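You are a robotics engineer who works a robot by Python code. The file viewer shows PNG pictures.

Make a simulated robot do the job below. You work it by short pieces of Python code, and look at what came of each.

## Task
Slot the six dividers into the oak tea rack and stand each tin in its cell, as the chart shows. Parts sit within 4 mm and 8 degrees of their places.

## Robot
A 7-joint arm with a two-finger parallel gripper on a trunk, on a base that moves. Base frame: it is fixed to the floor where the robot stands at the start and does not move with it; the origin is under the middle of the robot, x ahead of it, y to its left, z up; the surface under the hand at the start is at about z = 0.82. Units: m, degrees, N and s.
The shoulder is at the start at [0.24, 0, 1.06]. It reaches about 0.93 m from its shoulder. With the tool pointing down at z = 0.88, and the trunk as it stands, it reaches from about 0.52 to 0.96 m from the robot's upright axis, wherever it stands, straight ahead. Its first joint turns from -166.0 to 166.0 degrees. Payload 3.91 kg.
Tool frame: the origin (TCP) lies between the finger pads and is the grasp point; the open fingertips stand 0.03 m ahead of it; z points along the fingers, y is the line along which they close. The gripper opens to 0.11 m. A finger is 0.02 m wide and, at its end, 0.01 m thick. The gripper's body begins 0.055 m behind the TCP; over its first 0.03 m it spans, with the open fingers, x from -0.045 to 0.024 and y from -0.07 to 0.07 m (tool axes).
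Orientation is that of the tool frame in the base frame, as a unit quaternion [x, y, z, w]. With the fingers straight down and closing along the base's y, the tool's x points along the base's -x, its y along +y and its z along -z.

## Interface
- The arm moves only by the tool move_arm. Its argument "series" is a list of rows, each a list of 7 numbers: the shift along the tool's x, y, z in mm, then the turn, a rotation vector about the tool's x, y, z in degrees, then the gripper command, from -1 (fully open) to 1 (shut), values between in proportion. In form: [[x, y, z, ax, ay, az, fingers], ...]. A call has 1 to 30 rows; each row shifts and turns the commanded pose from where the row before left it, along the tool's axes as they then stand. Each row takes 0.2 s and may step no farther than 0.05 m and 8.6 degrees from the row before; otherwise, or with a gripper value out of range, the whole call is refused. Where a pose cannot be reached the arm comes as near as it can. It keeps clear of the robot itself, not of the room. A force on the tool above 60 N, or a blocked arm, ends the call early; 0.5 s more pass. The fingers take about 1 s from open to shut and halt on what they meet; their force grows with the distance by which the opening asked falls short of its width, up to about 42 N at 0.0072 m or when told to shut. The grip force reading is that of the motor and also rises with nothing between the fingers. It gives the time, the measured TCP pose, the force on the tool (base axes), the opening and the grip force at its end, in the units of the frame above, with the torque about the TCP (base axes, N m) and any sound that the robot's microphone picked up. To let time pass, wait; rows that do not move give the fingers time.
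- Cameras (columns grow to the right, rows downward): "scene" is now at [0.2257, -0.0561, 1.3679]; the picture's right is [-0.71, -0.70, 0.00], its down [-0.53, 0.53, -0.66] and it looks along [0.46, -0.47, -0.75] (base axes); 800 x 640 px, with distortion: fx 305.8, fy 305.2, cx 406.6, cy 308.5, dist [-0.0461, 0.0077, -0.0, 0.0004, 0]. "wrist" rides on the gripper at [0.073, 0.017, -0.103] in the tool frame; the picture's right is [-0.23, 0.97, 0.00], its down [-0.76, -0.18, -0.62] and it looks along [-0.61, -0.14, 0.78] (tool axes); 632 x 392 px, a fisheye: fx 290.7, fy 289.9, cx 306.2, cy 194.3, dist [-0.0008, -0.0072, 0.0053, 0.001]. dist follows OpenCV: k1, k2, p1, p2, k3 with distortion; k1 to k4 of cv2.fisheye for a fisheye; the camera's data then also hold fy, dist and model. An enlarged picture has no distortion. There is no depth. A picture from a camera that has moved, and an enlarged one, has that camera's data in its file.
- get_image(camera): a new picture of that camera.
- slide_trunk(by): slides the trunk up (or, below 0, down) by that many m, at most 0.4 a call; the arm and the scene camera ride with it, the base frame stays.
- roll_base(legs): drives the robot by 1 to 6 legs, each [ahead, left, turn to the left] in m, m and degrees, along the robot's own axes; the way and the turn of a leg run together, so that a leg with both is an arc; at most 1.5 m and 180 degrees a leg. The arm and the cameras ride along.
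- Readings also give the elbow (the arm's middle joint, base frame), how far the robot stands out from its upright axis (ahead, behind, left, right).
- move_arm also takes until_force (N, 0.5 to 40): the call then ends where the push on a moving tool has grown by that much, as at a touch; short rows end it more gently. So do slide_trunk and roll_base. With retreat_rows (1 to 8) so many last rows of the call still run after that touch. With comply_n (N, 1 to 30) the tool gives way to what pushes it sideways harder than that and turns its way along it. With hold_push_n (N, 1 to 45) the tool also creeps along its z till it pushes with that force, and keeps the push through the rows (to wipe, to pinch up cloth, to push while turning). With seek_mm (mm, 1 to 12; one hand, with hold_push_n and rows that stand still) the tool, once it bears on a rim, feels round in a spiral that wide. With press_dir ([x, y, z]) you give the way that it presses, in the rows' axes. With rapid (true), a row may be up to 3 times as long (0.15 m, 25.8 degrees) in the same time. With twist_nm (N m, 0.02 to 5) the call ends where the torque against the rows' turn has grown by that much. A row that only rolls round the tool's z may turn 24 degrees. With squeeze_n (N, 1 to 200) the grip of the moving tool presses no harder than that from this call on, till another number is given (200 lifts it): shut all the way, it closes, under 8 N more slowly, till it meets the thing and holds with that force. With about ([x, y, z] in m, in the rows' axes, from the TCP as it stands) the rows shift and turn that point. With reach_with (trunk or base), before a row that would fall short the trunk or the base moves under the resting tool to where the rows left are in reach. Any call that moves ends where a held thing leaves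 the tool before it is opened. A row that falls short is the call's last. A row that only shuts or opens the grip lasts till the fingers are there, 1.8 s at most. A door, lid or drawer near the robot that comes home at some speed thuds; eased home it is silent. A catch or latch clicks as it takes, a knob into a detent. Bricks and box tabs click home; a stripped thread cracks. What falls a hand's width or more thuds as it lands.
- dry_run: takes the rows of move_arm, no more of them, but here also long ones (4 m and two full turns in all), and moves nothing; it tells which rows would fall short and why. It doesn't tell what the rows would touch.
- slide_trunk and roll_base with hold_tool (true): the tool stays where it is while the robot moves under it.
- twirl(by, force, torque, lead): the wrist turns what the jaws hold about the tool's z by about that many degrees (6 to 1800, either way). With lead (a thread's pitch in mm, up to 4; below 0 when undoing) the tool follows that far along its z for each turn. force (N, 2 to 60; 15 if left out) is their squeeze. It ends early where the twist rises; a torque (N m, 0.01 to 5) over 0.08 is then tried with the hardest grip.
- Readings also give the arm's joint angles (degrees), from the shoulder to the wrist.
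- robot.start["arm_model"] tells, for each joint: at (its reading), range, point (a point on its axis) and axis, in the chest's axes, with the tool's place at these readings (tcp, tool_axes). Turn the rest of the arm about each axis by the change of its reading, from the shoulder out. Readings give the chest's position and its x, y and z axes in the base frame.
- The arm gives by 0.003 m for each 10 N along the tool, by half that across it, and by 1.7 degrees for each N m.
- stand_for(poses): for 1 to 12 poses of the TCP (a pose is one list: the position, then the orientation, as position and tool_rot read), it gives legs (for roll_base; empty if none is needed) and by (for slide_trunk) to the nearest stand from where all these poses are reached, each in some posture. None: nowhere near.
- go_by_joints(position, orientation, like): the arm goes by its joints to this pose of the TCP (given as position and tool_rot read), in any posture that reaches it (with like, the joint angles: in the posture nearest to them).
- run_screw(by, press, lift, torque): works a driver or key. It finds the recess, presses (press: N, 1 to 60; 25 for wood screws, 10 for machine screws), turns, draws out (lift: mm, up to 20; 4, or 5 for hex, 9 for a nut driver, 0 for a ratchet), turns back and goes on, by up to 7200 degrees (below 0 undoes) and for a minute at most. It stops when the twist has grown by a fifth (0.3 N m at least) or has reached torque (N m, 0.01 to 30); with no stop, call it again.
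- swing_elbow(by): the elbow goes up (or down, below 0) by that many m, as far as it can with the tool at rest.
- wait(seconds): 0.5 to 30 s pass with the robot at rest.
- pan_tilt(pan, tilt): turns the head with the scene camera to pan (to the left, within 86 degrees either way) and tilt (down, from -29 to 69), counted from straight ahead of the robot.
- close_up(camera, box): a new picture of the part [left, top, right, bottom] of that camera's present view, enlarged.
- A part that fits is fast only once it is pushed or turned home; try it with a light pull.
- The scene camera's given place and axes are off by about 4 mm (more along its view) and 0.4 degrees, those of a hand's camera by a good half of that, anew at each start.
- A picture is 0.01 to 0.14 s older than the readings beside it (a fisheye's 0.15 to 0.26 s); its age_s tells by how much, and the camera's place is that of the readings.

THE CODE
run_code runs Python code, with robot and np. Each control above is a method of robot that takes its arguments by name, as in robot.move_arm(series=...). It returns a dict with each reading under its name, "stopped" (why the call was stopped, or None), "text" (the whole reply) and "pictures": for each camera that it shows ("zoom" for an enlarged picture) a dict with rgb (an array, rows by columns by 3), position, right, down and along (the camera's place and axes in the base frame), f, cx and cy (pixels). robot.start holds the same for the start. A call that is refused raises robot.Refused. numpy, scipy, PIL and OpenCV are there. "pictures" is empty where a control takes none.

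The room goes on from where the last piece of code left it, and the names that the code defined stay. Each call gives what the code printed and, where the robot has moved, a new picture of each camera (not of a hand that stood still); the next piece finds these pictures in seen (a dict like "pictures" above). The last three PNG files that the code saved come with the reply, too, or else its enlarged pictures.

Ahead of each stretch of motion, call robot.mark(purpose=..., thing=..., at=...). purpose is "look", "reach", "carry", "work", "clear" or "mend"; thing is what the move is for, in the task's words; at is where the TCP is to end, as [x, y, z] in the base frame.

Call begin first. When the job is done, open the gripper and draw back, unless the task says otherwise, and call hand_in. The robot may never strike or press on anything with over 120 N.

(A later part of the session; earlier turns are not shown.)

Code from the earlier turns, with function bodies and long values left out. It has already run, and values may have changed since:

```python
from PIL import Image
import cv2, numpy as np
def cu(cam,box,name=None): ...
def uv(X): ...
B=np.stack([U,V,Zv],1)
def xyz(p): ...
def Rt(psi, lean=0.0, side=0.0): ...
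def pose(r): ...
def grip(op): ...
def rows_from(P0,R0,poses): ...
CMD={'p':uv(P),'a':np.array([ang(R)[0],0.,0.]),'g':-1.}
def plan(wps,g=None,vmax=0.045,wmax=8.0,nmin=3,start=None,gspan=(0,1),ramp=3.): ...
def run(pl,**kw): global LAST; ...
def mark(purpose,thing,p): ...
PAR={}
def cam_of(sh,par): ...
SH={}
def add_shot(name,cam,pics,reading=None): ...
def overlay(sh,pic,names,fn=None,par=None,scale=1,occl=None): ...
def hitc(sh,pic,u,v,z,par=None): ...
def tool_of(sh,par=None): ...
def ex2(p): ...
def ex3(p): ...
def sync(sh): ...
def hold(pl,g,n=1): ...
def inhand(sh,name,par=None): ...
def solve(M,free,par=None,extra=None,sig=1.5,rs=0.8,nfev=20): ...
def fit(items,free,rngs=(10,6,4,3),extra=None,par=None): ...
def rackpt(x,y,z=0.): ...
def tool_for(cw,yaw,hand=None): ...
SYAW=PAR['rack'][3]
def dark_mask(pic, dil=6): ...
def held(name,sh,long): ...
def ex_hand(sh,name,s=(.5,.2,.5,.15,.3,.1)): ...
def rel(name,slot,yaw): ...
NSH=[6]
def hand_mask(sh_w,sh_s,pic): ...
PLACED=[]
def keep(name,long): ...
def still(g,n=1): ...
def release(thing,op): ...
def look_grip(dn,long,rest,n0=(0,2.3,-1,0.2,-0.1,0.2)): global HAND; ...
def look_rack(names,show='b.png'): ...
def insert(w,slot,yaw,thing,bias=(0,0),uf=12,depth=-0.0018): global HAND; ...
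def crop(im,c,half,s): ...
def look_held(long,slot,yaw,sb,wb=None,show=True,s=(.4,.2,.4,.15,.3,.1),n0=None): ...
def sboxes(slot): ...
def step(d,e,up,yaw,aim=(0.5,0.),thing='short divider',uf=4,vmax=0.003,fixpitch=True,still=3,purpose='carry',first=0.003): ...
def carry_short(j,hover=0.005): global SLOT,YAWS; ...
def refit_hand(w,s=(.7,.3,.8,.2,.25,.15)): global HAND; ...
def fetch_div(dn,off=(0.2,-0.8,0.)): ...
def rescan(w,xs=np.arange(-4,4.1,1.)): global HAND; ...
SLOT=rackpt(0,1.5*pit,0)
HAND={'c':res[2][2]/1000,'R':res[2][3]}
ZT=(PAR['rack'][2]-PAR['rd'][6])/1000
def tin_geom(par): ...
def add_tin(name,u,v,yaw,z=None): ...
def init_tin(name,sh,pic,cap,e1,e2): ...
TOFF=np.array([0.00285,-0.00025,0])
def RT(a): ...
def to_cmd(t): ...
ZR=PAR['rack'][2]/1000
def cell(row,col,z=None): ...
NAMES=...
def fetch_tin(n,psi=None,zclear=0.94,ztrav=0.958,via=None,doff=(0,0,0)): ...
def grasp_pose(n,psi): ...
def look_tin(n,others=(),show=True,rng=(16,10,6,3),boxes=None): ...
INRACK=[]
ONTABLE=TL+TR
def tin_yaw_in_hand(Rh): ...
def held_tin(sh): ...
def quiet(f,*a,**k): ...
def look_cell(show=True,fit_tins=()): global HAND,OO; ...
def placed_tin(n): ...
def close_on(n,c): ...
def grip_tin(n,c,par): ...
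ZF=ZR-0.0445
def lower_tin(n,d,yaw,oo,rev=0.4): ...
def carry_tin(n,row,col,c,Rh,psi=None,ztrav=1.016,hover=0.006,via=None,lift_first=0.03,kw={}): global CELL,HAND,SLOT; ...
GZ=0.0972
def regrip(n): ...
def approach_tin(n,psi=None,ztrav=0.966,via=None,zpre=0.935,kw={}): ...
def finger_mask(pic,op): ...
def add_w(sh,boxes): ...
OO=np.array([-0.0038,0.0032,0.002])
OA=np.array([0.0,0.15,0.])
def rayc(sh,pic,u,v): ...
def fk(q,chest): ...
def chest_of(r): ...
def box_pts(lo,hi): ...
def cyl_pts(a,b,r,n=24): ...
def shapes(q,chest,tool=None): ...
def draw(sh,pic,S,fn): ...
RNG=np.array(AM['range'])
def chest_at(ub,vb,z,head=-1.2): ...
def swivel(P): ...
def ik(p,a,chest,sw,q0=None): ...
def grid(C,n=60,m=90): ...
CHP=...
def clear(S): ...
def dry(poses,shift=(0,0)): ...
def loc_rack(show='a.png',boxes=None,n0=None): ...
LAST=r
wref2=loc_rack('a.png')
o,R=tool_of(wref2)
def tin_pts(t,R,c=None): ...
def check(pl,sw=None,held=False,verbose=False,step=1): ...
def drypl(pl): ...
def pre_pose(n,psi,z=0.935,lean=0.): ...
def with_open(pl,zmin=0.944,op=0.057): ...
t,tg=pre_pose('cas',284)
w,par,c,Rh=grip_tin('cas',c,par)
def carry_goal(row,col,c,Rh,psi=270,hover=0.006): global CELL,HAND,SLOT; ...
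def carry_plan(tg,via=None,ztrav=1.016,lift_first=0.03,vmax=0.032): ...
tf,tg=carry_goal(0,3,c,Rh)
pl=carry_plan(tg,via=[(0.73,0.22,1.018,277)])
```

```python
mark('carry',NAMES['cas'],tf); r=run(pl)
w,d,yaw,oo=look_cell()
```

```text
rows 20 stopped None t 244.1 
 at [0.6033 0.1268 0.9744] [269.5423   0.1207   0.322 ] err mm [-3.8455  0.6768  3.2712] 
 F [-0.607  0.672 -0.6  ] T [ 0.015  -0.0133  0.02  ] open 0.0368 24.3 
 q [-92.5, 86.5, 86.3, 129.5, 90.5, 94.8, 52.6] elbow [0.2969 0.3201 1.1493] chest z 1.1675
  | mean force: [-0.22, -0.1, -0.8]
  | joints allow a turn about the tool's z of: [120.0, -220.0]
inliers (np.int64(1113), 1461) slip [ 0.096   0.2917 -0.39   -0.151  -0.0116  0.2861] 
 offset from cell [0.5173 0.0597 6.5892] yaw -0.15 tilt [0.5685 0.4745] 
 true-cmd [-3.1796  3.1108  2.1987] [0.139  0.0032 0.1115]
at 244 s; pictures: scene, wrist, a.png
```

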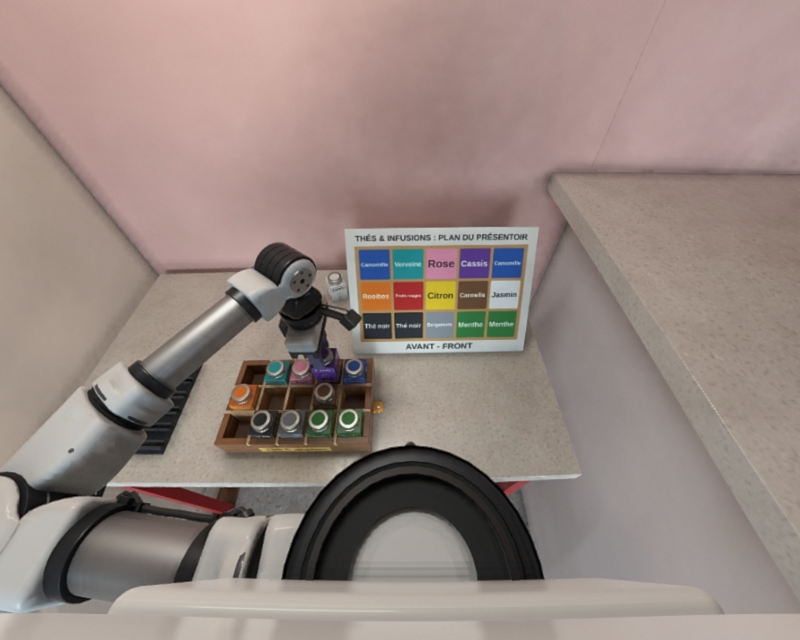

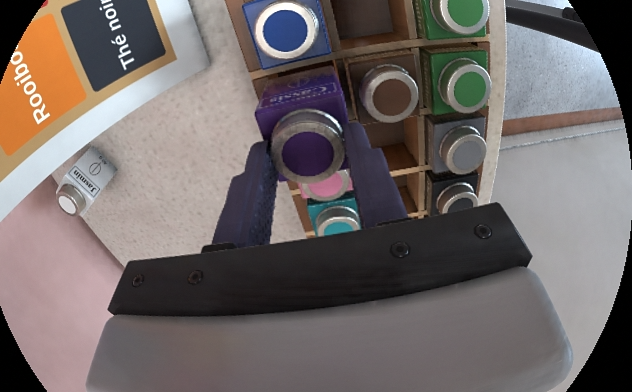

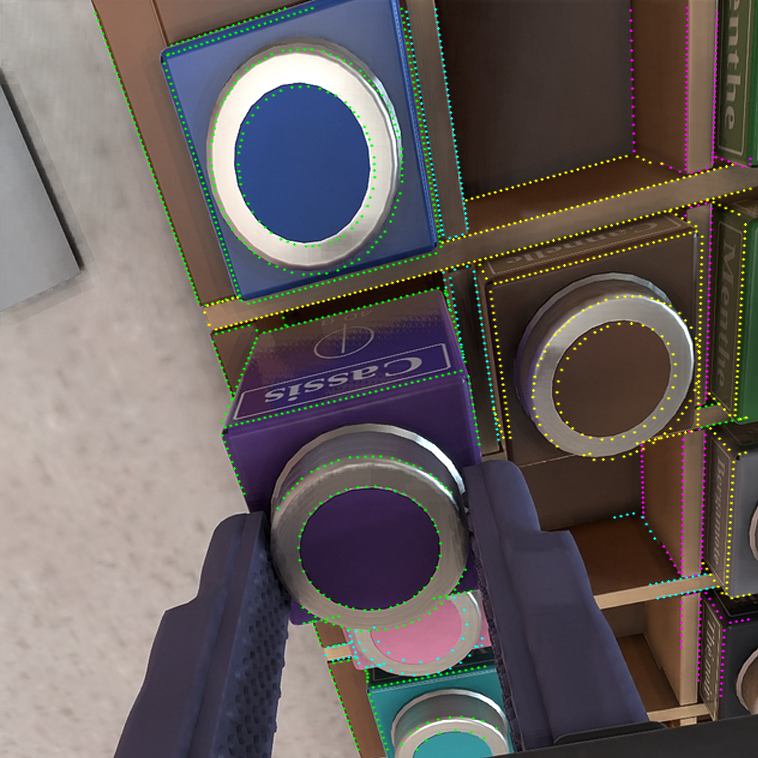

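```python
if lower_tin('cas',d,yaw,oo):
    release(NAMES['cas'],0.046); placed_tin('cas')
    t,tg=pre_pose('jas',200.5); p=CMD['p']; a=CMD['a']
    pl=with_open(plan([(p[0],p[1],0.944),(p[0]+0.025,p[1]+0.012,0.968,260),(0.73,0.18,0.972,230),(0.85,0.175,0.96,204),(tg[0]-0.004,tg[1]+0.004,0.945,201),tg],vmax=0.036,wmax=7.5,ramp=3.5))
    check(pl,verbose=True); drypl(pl)
```

```text
rows 13 stopped None t 246.9 
 at [0.6011 0.1264 0.9253] [269.5423   0.1207   0.322 ] err mm [-5.5706  0.3577  5.2604] 
 F [-0.216   0.0579  3.    ] T [-0.0051  0.0847  0.    ] open 0.0368 24.3 
 q [-93.0, 83.5, 93.4, 129.2, 97.2, 91.1, 53.1] elbow [0.2918 0.3165 1.1223] chest z 1.1676
  | joints allow a turn about the tool's z of: [120.0, -230.0]
short of the floor by 2.0 mm
rows 1 stopped None t 247.7 
 at [0.6008 0.126  0.9247] [269.5423   0.1207   0.322 ] err mm [-5.8275 -0.0827  4.6604] 
 F [ 0.415   0.1666 -0.2   ] T [-0.0141 -0.0008  0.03  ] open 0.0458 0.1 
 q [-93.0, 83.5, 93.6, 129.2, 97.4, 91.1, 53.1] elbow [0.2942 0.319  1.123 ] chest z 1.1675
  | mean force: [0.37, -0.1, 1.42]
  | joints allow a turn about the tool's z of: [120.0, -230.0]
0 [0.603 0.126 0.933] [269.6   0.    0. ] [-93.  84.  92. 129.  96.  92.  53.] 0.0 (58, 'fing', 357)
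1 [0.607 0.128 0.956] [268.   0.   0.] [-92.  86.  89. 128.  93.  94.  55.] 0.0 (61, 'fing', 352)
2 [0.625 0.137 0.969] [261.1   0.    0. ] [-90.  87.  87. 125.  91.  94.  63.] 0.0 (57, 'fing', 332)
3 [0.646 0.148 0.972] [253.7   0.    0. ] [-88.  87.  87. 120.  91.  94.  73.] 0.0 (49, 'fing', 309)
4 [0.668 0.162 0.973] [246.4   0.    0. ] [-86.  87.  87. 115.  91.  94.  83.] 0.0 (41, 'fing', 287)
5 [0.692 0.174 0.974] [239.   0.   0.] [-83.  87.  86. 109.  91.  94.  93.] 0.0 (38, 'fing', 263)
6 [0.719 0.181 0.974] [231.6   0.    0. ] [-79.  87.  86. 104.  92.  94. 103.] 0.0 (38, 'fing', 239)
7 [0.747 0.181 0.973] [224.2   0.    0. ] [-75.  87.  86.  98.  92.  94. 112.] 0.0 (27, 'rail', 215)
8 [0.776 0.18  0.971] [216.8   0.    0. ] [-71.  88.  86.  92.  92.  94. 121.] 0.0 (16, 'rail', 190)
9 [0.809 0.179 0.967] [209.5   0.    0. ] [-65.  87.  86.  84.  93.  93. 131.] 0.0 (13, 'body', 162)
10 [0.843 0.177 0.962] [204.1   0.    0. ] [-60.  87.  87.  75.  93.  93. 139.] 0.0 (10, 'body', 131)
11 [0.87  0.165 0.955] [202.   0.   0.] [-54.  87.  87.  69.  94.  92. 143.] 0.0 (25, 'body', 105)
12 [0.884 0.155 0.944] [200.8   0.    0. ] [-51.  86.  87.  65.  95.  91. 144.] 0.0 (28, 'cam', 91)
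13 [0.886 0.152 0.937] [200.5   0.    0. ] [-51.  86.  88.  65.  95.  90. 145.] 0.0 (25, 'cam', 89)
14 [0.886 0.152 0.937] [200.5   0.    0. ] [-51.  86.  88.  65.  95.  90. 145.] 0.0 (25, 'cam', 89)
15 [0.886 0.152 0.937] [200.5   0.    0. ] [-51.  86.  88.  65.  95.  90. 145.] 0.0 (25, 'cam', 89)
16 [0.886 0.152 0.937] [200.5   0.    0. ] [-51.  86.  88.  65.  95.  90. 145.] 0.0 (25, 'cam', 89)
rows 17 min chart (10, 'body') at row 10 min wall 89
every row is in reach
at 248 s; pictures: scene, wrist
```

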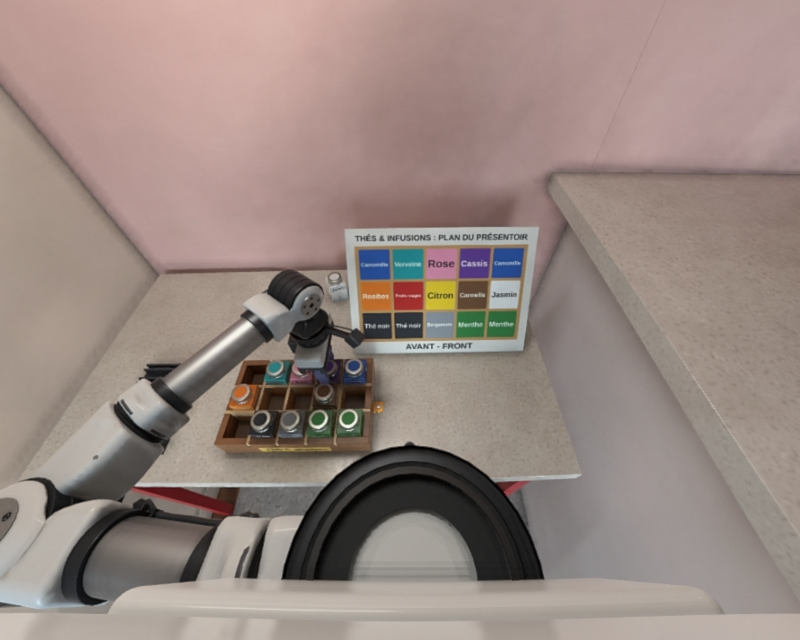

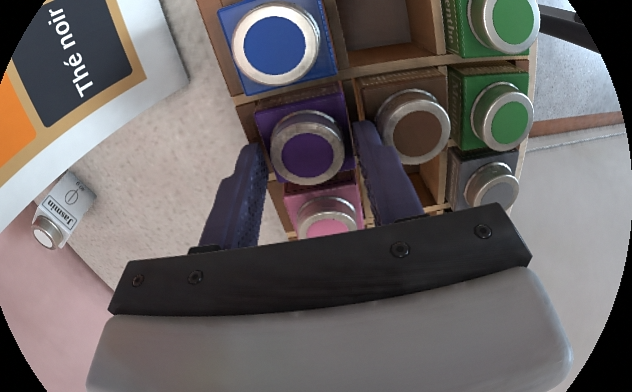

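```python
pl=with_open(plan([(p[0],p[1],0.944),(p[0]+0.024,p[1]+0.014,0.968,260),(0.72,0.198,0.972,230),(0.82,0.204,0.967,206),(0.874,0.18,0.956,201),(tg[0]-0.001,tg[1]+0.004,0.944,200.6),tg],vmax=0.034,wmax=7.5,ramp=3.5))
def check2(pl,**k):
    ch=chest_of(LAST); q=np.array(LAST['joint angles'],float); sw=k.get('sw'); held=k.get('held',False)
    if sw is None: sw=swivel(fk(q,ch)[0])
    Q=[np.r_[CMD['p'],CMD['a']]]+[w for w,g in pl]; G=[CMD['g']]+[g for w,g in pl]; out=[]
    for i in range(1,len(Q)):
        for f in (0.5,1.):
            w=Q[i-1]+(Q[i]-Q[i-1])*f; t=w[:3]+OO+RT(w[3:])@TOFF; a=w[3:]+OA
            q,e=ik(t,a,ch,sw,q); S=shapes(q,ch,(t,RT(a))); op=0.11*(1-G[i])/2 if not held else 0.038
            S['fing']=box_pts((-.011,-op/2-.02,-.055),(.011,op/2+.02,0.03))@RT(a).T+t
            if held: S['tin']=tin_pts(t,RT(a))
            out.append((clear(S),i-1+f,np.round(t,3),np.round(a),e))
    m=min(out,key=lambda x:x[0][0]); wl=min(x[0][2] for x in out); print('rows',len(pl),'min',m,'wall',wl,'ik',round(max(x[4] for x in out),1)); print([x[0][0] for x in out[1::2]])
    return m[0][0],wl
m,wl=check2(pl); drypl(pl)
if m>=20:
    mark('reach',NAMES['jas'],t); r=run(pl); w,par,c,Rh=look_tin('jas')
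```

```text
rows 18 min ((22, 'body', 116), 12.0, array([0.858, 0.189, 0.961]), array([202.,   0.,   0.]), np.float64(4.440892098500626e-13)) wall 89 ik 0.0
[60, 62, 60, 53, 48, 48, 51, 45, 37, 33, 30, 22, 32, 28, 25, 25, 25, 25]
every row is in reach
rows 18 stopped None t 251.4 
 at [0.8895 0.1492 0.9393] [200.4144  -0.1387   0.5561] err mm [-2.8944 -0.824   4.3   ] 
 F [-0.5393 -0.4574  0.2   ] T [-0.0265 -0.0299  0.    ] open 0.0565 0.1 
 q [-50.6, 88.2, 89.1, 64.6, 91.8, 89.6, 144.5] elbow [0.5312 0.2109 1.146 ] chest z 1.158
  | mean force: [-0.15, -0.31, -0.08]
  | joints allow a turn about the tool's z of: [20.0, -320.0]
n 228 med 0.59
jas seen [884.5713 151.8541 815.0229  22.1441  -0.0922  -0.5156] was [886.7533 152.2372 815.6193  20.5077] 
  in tool [  2.1493   1.1014 121.9617] angles [ 1.5852  0.4021 -0.2122]
at 251 s; pictures: scene, wrist, a.png
```

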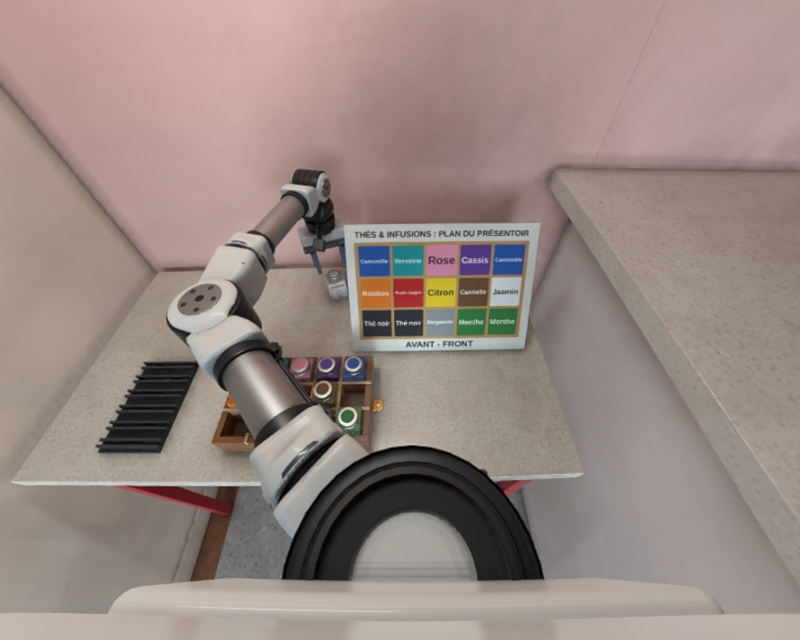

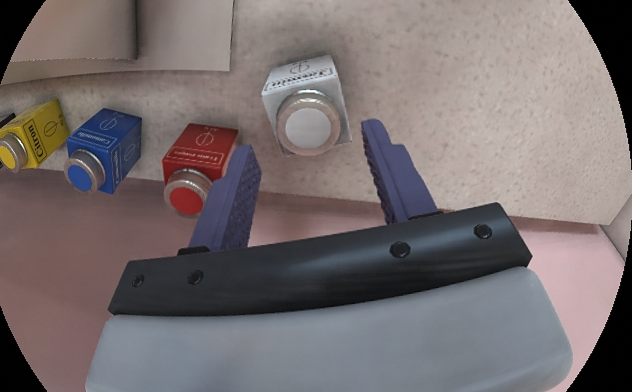

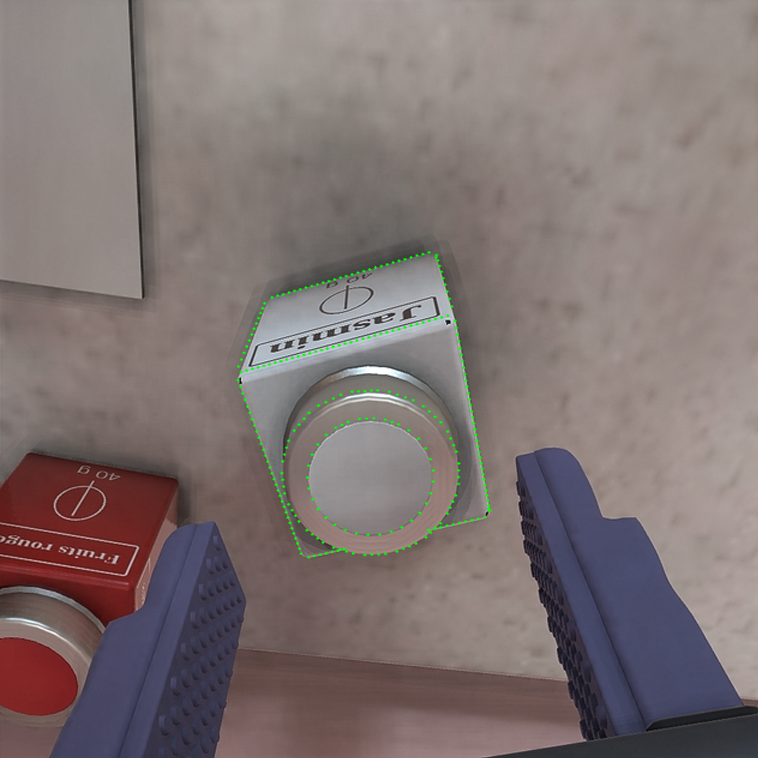

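```python
JAS=(w,par,c.copy(),Rh.copy())
for n,(u,v,y) in {'red':(0.953,0.074,0),'cam2':(0.941,-0.023,-14),'cit':(0.924,-0.119,6),'noir2':(0.938,-0.21,10)}.items():
    add_tin(n,u,v,y)
    if n not in ONTABLE: ONTABLE.append(n)
pics=add_w(w,[[140,110,270,235],[50,95,160,205],[0,85,90,185]])
wj=w
for p_ in pics: print(p_['f'],p_['cx'],p_['cy'],p_['rgb'].shape, uv(p_['along']))
far=['red','cam2','cit','noir2']
ims=[overlay(wj,p_,far+['jas'],None,scale=1) for p_ in pics]
Image.fromarray(np.hstack(ims)).save('a.png')
```

```text
1168.1 778.5 420.7 (632, 632, 3) [ 0.6244  0.0721 -0.7778]
848.1 1099.0 507.9 (632, 632, 3) [ 0.6244  0.0721 -0.7778]
623.7 1207.3 544.3 (632, 632, 3) [ 0.6244  0.0721 -0.7778]
at 251 s; pictures: a.png
```

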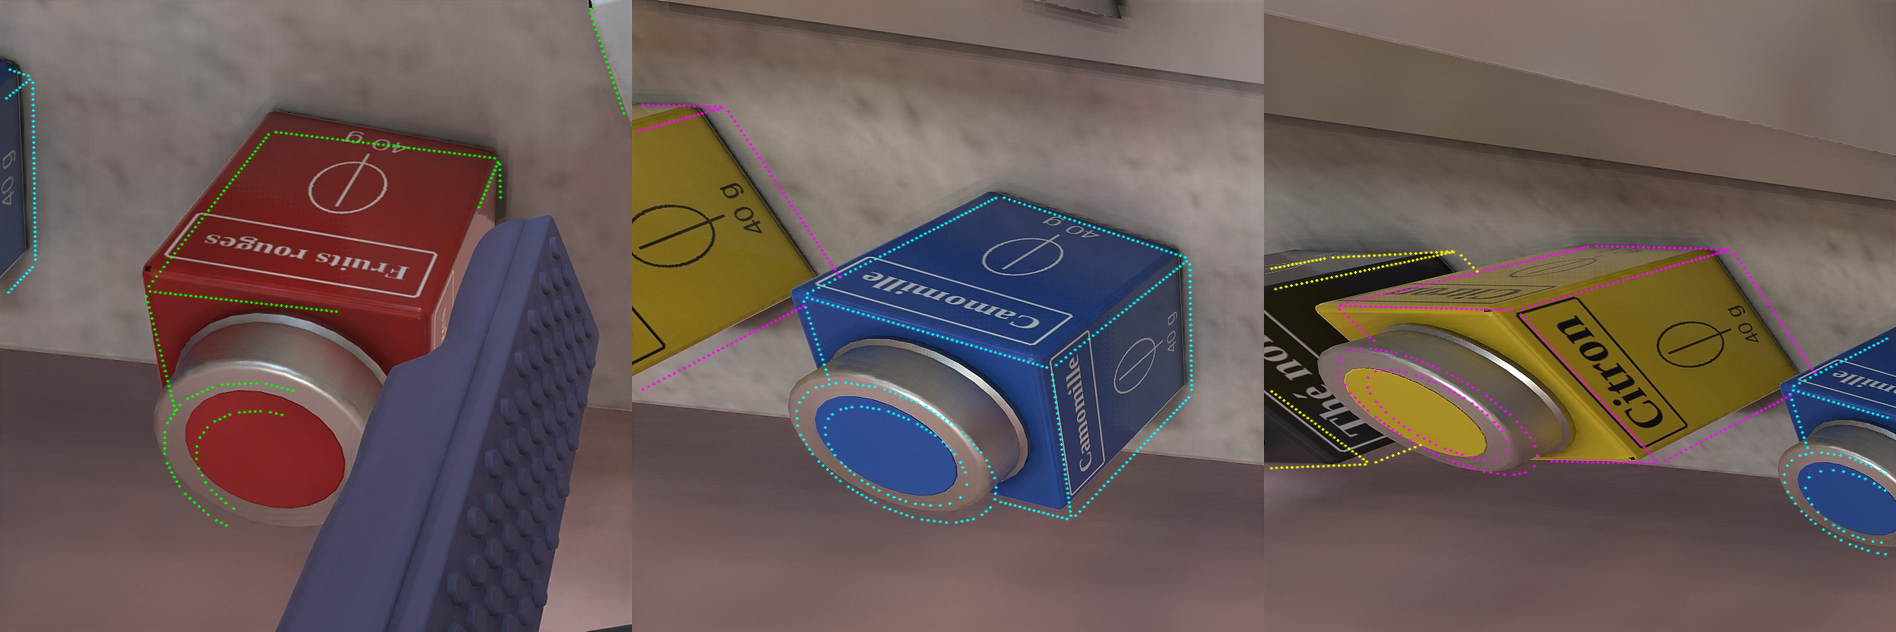

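```python
TR=np.array([0.002,0.0033,-0.0017])
def set_n(w,r=None):
    r=r or SH[w]['r']; PAR['n_'+w]=np.r_[0,0,0,0.1,0,0.25]; o,R=tool_of(w); P,Rr=pose(r)
    PAR['n_'+w][:3]=(uv(P)+TR+B.T@Rr@TOFF-o)*1000; return PAR['n_'+w]
n_old=PAR['n_'+wj].copy(); print(n_old,set_n(wj))
allf=far+['jas']
for n in ['red','cam2','cit']:
    quiet(fit,[(wj,n,allf)],[n],rngs=(30,20,10,5,3)); print(n,PAR[n])
pr=dict(PAR); quiet(fit,[(wj,'jas',allf)],['jas'],rngs=(10,5,3),par=pr); print(pr['jas'])
ims=[overlay(wj,p_,allf,None,scale=1) for p_ in pics]
Image.fromarray(np.hstack(ims)).save('a.png')
p1=cu('wrist',[0,0,260,260],'b.png'); print(p1['f'],p1['cx'],p1['cy'])
p2=cu('scene',[270,150,430,310],'c.png')
```

```text
[-1.7744  3.6879 -3.2059  0.05    0.      0.2   ] [ 1.1652  2.4609 -2.6173  0.1     0.      0.25  ]
red [953.1518  71.8092 815.4256  -3.4359   0.0016  -0.0052]
cam2 [942.3136 -25.5787 815.1967 -13.4547   0.0016  -0.0014]
cit [ 927.5389 -126.3269  815.3198    7.2508   -0.0036   -0.0064]
[887.334  150.821  815.5641  22.1909  -0.0003  -0.0048]
249.2 534.2 534.2
at 251 s; pictures: a.png, b.png, c.png
```

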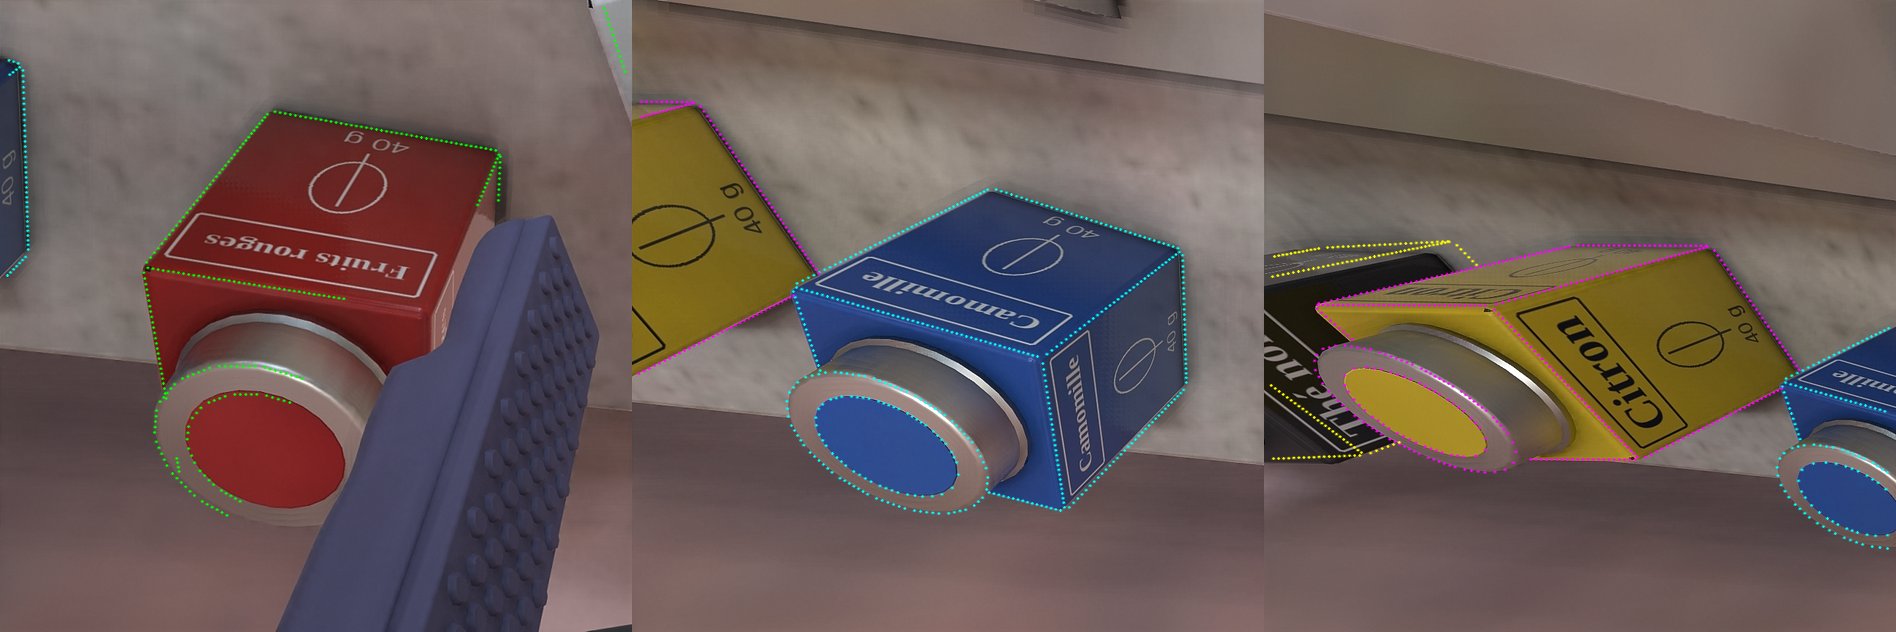

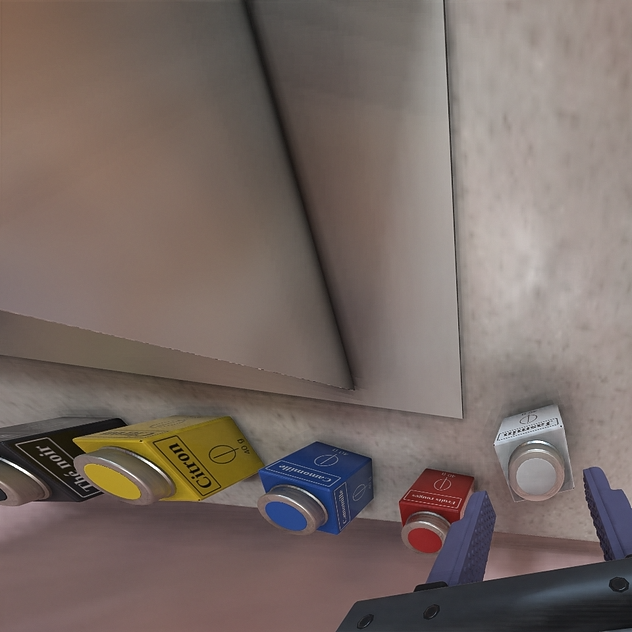

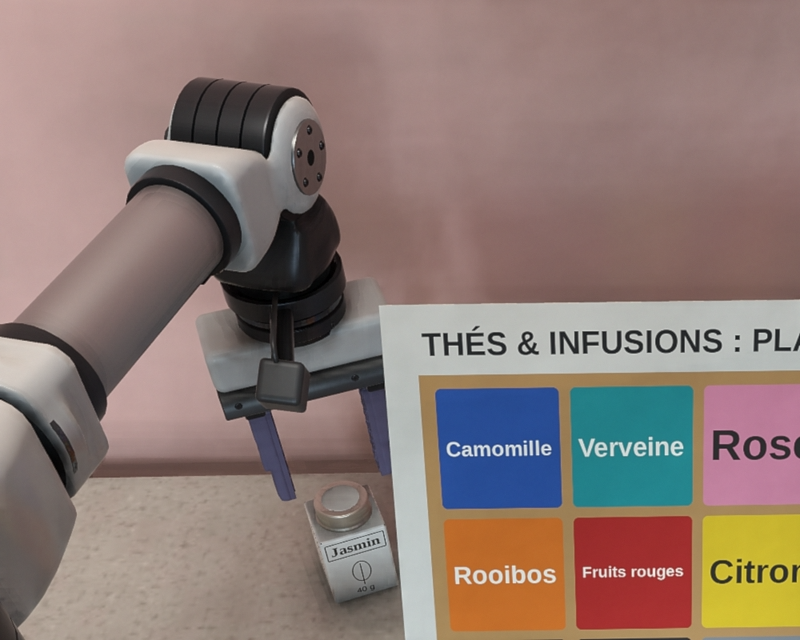

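```python
for nm,(x,y,z) in {'plate corner':(462,417,ZT+0.003),'plate side':(445,0,ZT+0.003),'plate back':(0,355,ZT+0.003),'prop corner':(354,388,ZT+0.003),'prop foot':(246,0,ZT+0.003),'table back':(632,541,ZT),'table back2':(200,505,ZT)}.items():
    print(nm,hitc(wj,p1,x,y,z))
o,R=cam_of(wj,PAR); print('cam',o)
for (x,y) in [(0,311),(150,343),(354,388)]:
    d=R@np.array([(x-p1['cx'])/p1['f'],(y-p1['cy'])/p1['f'],1]); print(d/np.linalg.norm(d))
print(CHP.shape,CHP.min(0),CHP.max(0))
for z in np.arange(0.82,1.1,0.03):
    m=np.abs(CHP[:,2]-z)<0.004
    if m.any(): print(round(z,2),CHP[m].min(0),CHP[m].max(0))
p3=cu('wrist',[0,0,632,392],'a.png'); print(p3['f'],p3['cx'],p3['cy'],p3['rgb'].shape)
```

```text
plate corner [0.8771 0.0877 0.8186]
plate side [0.7135 0.0892 0.8186]
plate back [ 0.8781 -0.2443  0.8186]
prop corner [0.8667 0.0056 0.8186]
prop foot [0.7239 0.0066 0.8186]
table back [0.9901 0.2786 0.8156]
table back2 [ 1.003  -0.1951  0.8156]
cam [0.8152 0.1413 1.0392]
[ 0.0833 -0.8472 -0.5247]
[ 0.1167 -0.7696 -0.6277]
[ 0.195  -0.5138 -0.8355]
(13200, 3) [ 0.688  -0.338   0.8126] [0.878 0.088 1.083]
0.82 [ 0.6905 -0.338   0.8171] [0.8761 0.088  0.8217]
0.85 [ 0.7056 -0.338   0.8473] [0.8645 0.088  0.8534]
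0.88 [ 0.7231 -0.338   0.8761] [0.853  0.088  0.8836]
0.91 [ 0.7382 -0.338   0.9062] [0.8395 0.088  0.9123]
0.94 [ 0.7557 -0.338   0.938 ] [0.828  0.088  0.9433]
0.97 [ 0.7733 -0.338   0.9667] [0.8165 0.088  0.9716]
1.0 [ 0.7883 -0.338   0.9969] [0.8044 0.088  1.003 ]
1.03 [ 0.8059 -0.338   1.0286] [0.8194 0.088  1.0331]
1.06 [ 0.8235 -0.338   1.0573] [0.837  0.088  1.0619]
147.3 315.8 315.8 (632, 632, 3)
at 251 s; pictures: a.png
```

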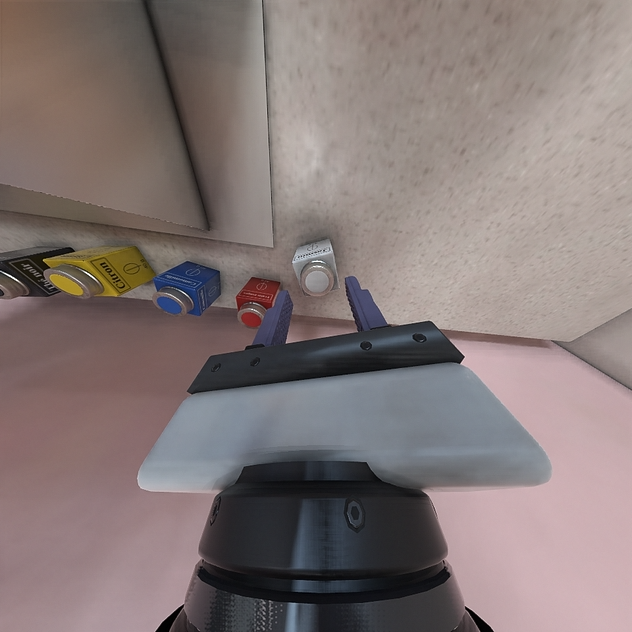

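```python
PAR['jas'][:4]=pr['jas'][:4]
NSH[0]+=1; sc='s%d'%NSH[0]; ps=[cu('scene',b) for b in ([205,340,390,470],[290,345,390,455],[305,255,365,310])]; add_shot(sc,'scene',ps)
PAR['n_'+sc]=np.array([PAR[k] for k in PAR if k.startswith('n_s')][-2]); print('start',PAR['n_'+sc])
oc=['rack']+PLACED+INRACK+['jas']
fit([(sc,n,oc) for n in ['rack']+PLACED+['jas']],['n_'+sc],rngs=(14,8,5,3)); print(PAR['n_'+sc])
Image.fromarray(np.hstack([overlay(sc,ps[0],oc),overlay(sc,ps[2],oc)])).save('a.png')
SW=[cu('scene',b) for b in ([120,90,330,280],[330,60,560,230],[520,60,720,240])]
WW=[cu('wrist',b) for b in ([0,170,170,392],[480,180,632,392],[0,0,632,392])]
Image.fromarray(np.hstack([p_['rgb'] for p_ in WW[:2]])).save('b.png'); Image.fromarray(np.hstack([p_['rgb'] for p_ in SW[:2]])).save('c.png')
for p_ in WW: print(p_['f'],p_['cx'],p_['cy'])
```

```text
start [0. 0. 0. 0. 0. 0.]
n 1596 med 0.59
[ 0.6698  1.9763  1.736  -0.2084  0.0141 -0.148 ]
276.6 592.9 38.7
147.3 315.8 315.8
147.3 315.8 315.8
at 251 s; pictures: a.png, b.png, c.png
```

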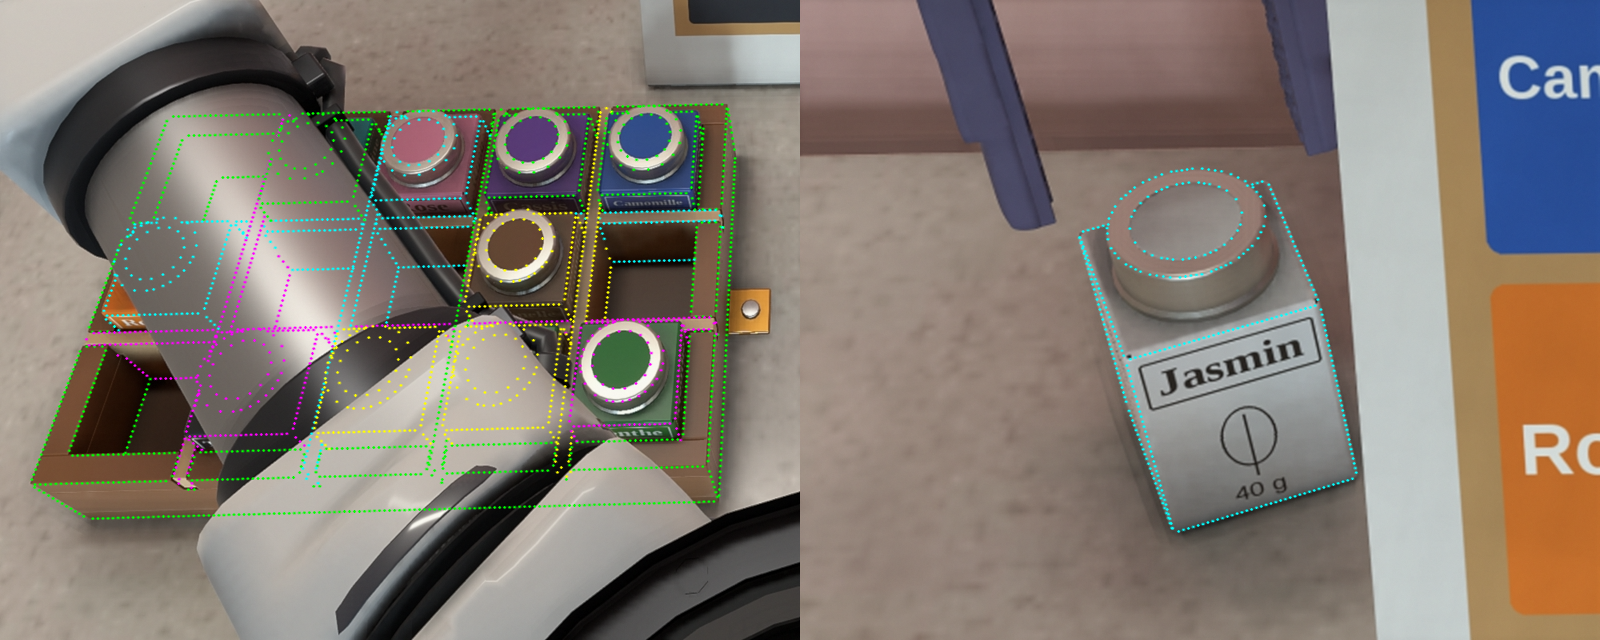

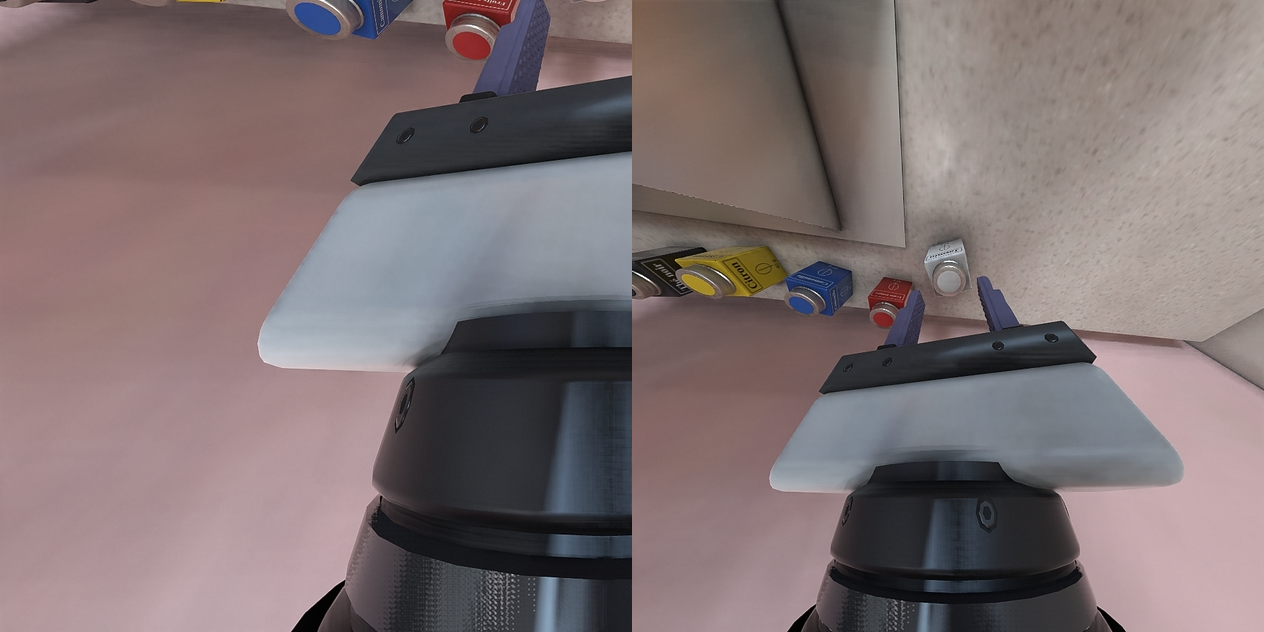

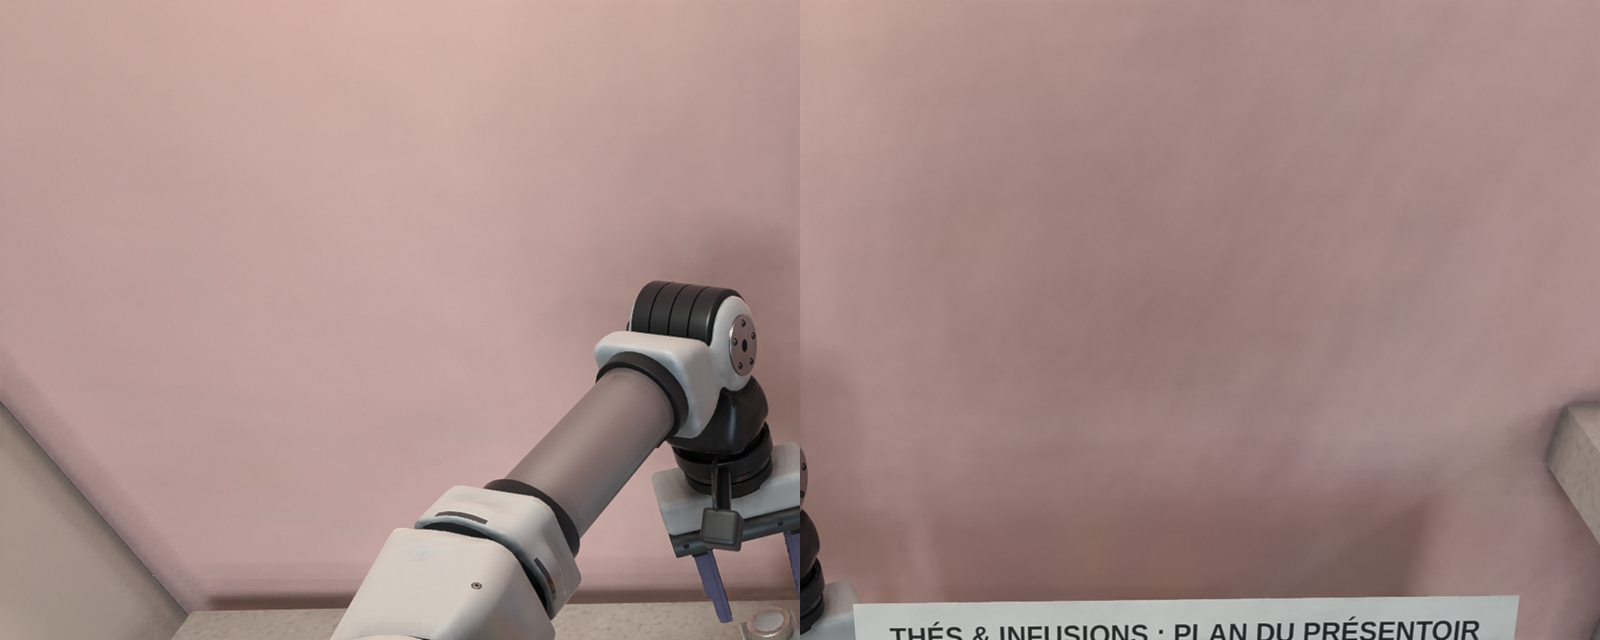

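```python
def ray(sh,pic,x,y):
    o,R=cam_of(sh,PAR); d=R@np.array([(x-pic['cx'])/pic['f'],(y-pic['cy'])/pic['f'],1]); return o,d/np.linalg.norm(d)
pw=WW[2]; ps_=cu('scene',[0,60,180,290])
Image.fromarray(cv2.resize(pw['rgb'][280:440,480:632],None,fx=5,fy=5,interpolation=cv2.INTER_CUBIC)).save('a.png')
Image.fromarray(ps_['rgb']).save('b.png')
def edge_pts(pic,p0,p1,n=30,half=8,chan=lambda im: im[...,0]-im[...,1]):
    im=cv2.GaussianBlur(chan(pic['rgb'].astype(np.float32)),(0,0),0.8); p0=np.array(p0,float);p1=np.array(p1,float); t=(p1-p0)/np.linalg.norm(p1-p0); nn=np.array([-t[1],t[0]]); out=[]
    s=np.arange(-half,half+.01,.25)
    for f in np.linspace(0,1,n):
        c=p0+(p1-p0)*f; prof=0
        for k in(-2,-1,0,1,2):
            q=c+k*t+s[:,None]*nn; prof=prof+cv2.remap(im,q[:,0].astype(np.float32)[None],q[:,1].astype(np.float32)[None],cv2.INTER_LINEAR)[0]
        g=np.abs(np.gradient(prof)); g=np.convolve(g,np.ones(5)/5,'same'); out.append(c+s[np.argmax(g)]*nn)
    return np.array(out)
E=edge_pts(pw,(565,348),(626,387),12); az=[np.degrees(np.arctan2(*ray(wj,pw,*e)[1][[1,0]])) for e in E]; print(np.round(az,2)); ow=ray(wj,pw,0,0)[0]; azw=np.median(az)
print(ps_['f'],ps_['cx'],ps_['cy'],ps_['rgb'].shape)
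```

```text
[71.76 71.74 71.77 71.79 71.74 71.76 71.78 71.77 71.79 71.74 71.8  71.78]
787.1 1161.8 688.9 (640, 800, 3)
at 251 s; pictures: a.png, b.png
```

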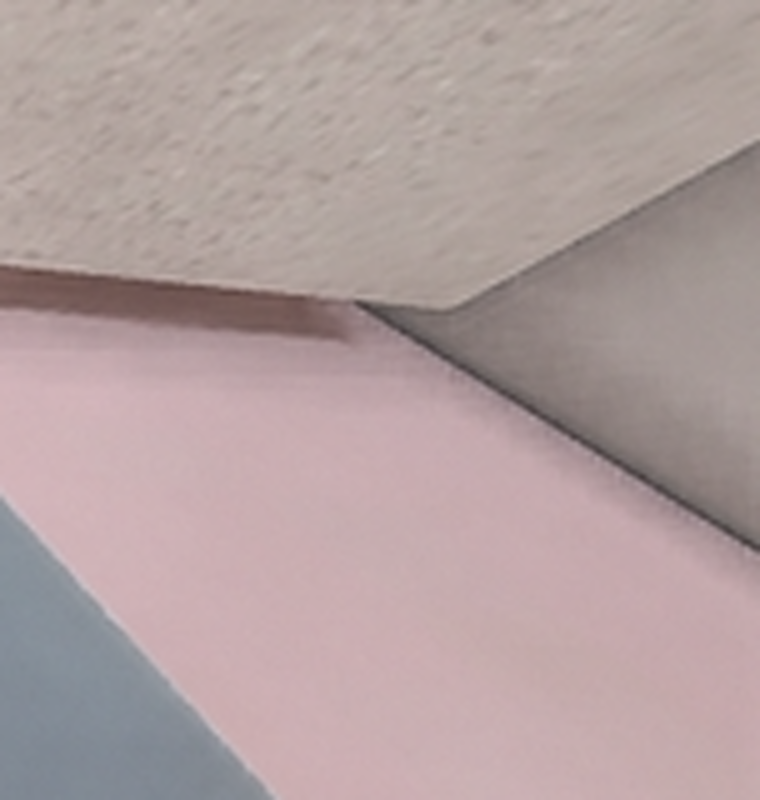

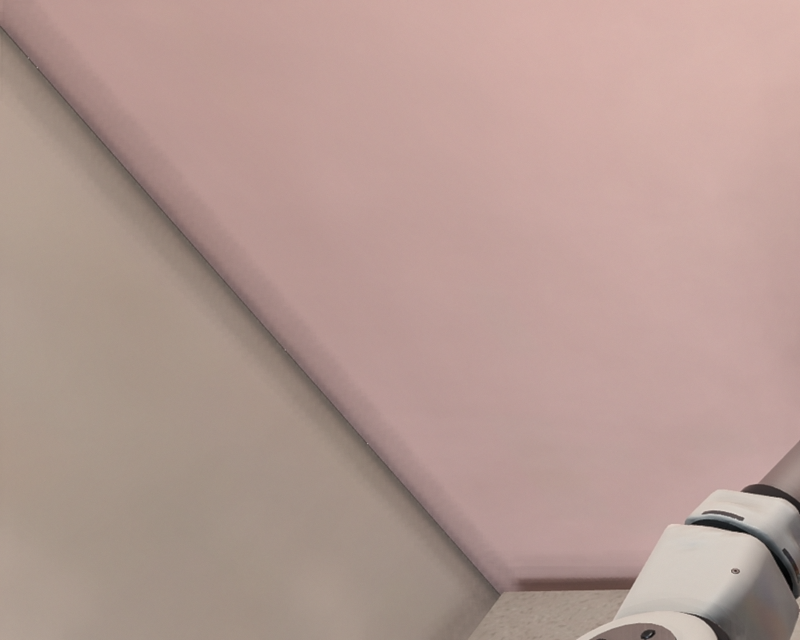

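```python
E=edge_pts(ps_,(20,48),(480,571),14); az=[np.degrees(np.arctan2(*ray(sc,ps_,*e)[1][[1,0]])) for e in E]; print(np.round(az,2)); os_=ray(sc,ps_,0,0)[0]; azs=np.median(az)
def isect(o1,a1,o2,a2):
    d1=np.array([np.cos(np.radians(a1)),np.sin(np.radians(a1))]);d2=np.array([np.cos(np.radians(a2)),np.sin(np.radians(a2))])
    s=np.linalg.solve(np.c_[d1,-d2],o2[:2]-o1[:2]); return o1[:2]+s[0]*d1
print(ow,os_,isect(ow,azw,os_,azs))
# table's back edge
for (x,y) in [(510,591),(620,590)]: print('scene back edge',hitc(sc,ps_,x,y,ZT))
E=edge_pts(pw,(482,333),(545,339.5),6,half=3,chan=lambda im: im[...,1]); print([np.round(hitc(wj,pw,*e,ZT)[:2],4) for e in E])
E=edge_pts(pw,(165,301),(228,307),6,half=5,chan=lambda im: im[...,0]-im[...,1]); print([np.round(hitc(wj,pw,*e,ZT)[:2],4) for e in E])
pc1=cu('scene',[335,215,385,255]); pc2=cu('scene',[500,213,550,253]); pc3=cu('scene',[535,155,595,205])
Image.fromarray(np.hstack([pc1['rgb'],pc2['rgb']])).save('a.png'); Image.fromarray(pc3['rgb']).save('b.png')
```

```text
[47.76 47.76 47.73 47.75 47.75 47.74 47.74 47.73 47.72 47.71 47.72 47.72 47.71 47.7 ]
[0.8152 0.1413 1.0392] [ 0.2799 -0.0352  1.4627] [1.0283 0.7882]
scene back edge [0.9929 0.7334 0.8156]
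scene back edge [0.9921 0.6022 0.8156]
[array([0.9941, 0.5206]), array([0.994 , 0.5505]), array([0.994 , 0.5807]), array([0.9939, 0.6114]), array([0.9932, 0.6418]), array([0.9938, 0.6742])]
[array([ 0.9871, -0.108 ]), array([ 0.9984, -0.0925]), array([ 0.9865, -0.0652]), array([ 0.9862, -0.0435]), array([ 0.9958, -0.0251]), array([ 0.9955, -0.0024])]
at 251 s; pictures: a.png, b.png
```

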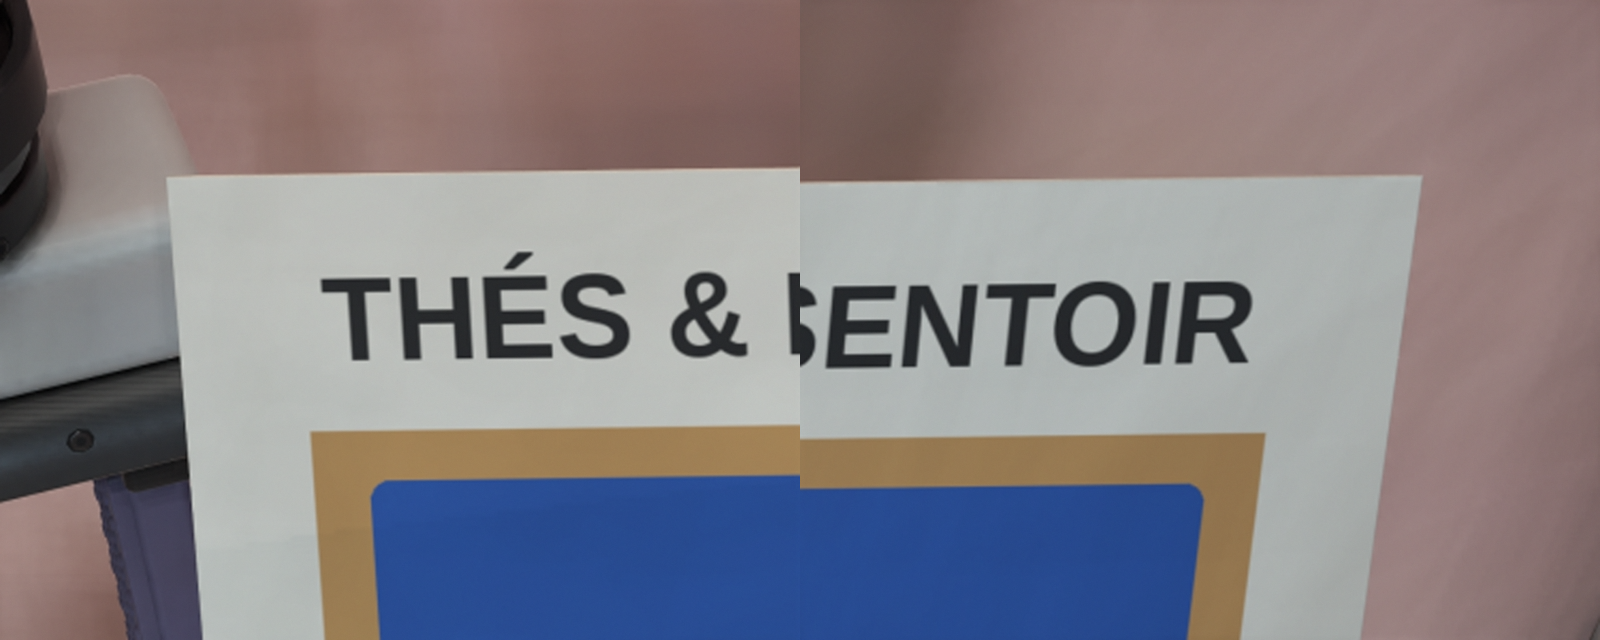

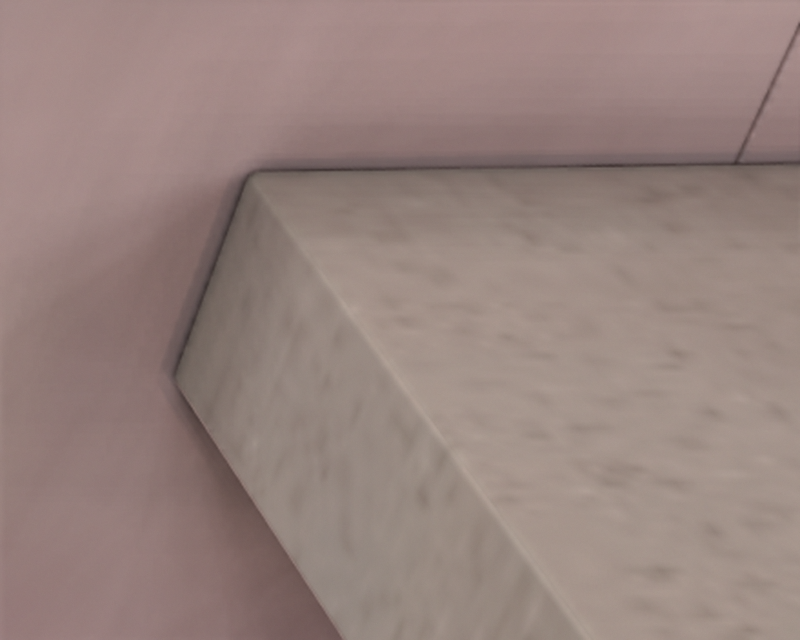

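```python
pb1=cu('scene',[335,325,385,365]); pb2=cu('scene',[490,322,540,362])
Image.fromarray(np.hstack([pb1['rgb'],pb2['rgb']])).save('a.png')
oT,TL=ray(sc,pc1,167,177); _,TRr=ray(sc,pc2,622,175)
print(oT,TL,TRr)
```

```text
[ 0.2799 -0.0352  1.4627] [ 0.8113  0.1802 -0.5561] [ 0.7541 -0.4063 -0.516 ]
at 251 s; pictures: a.png
```

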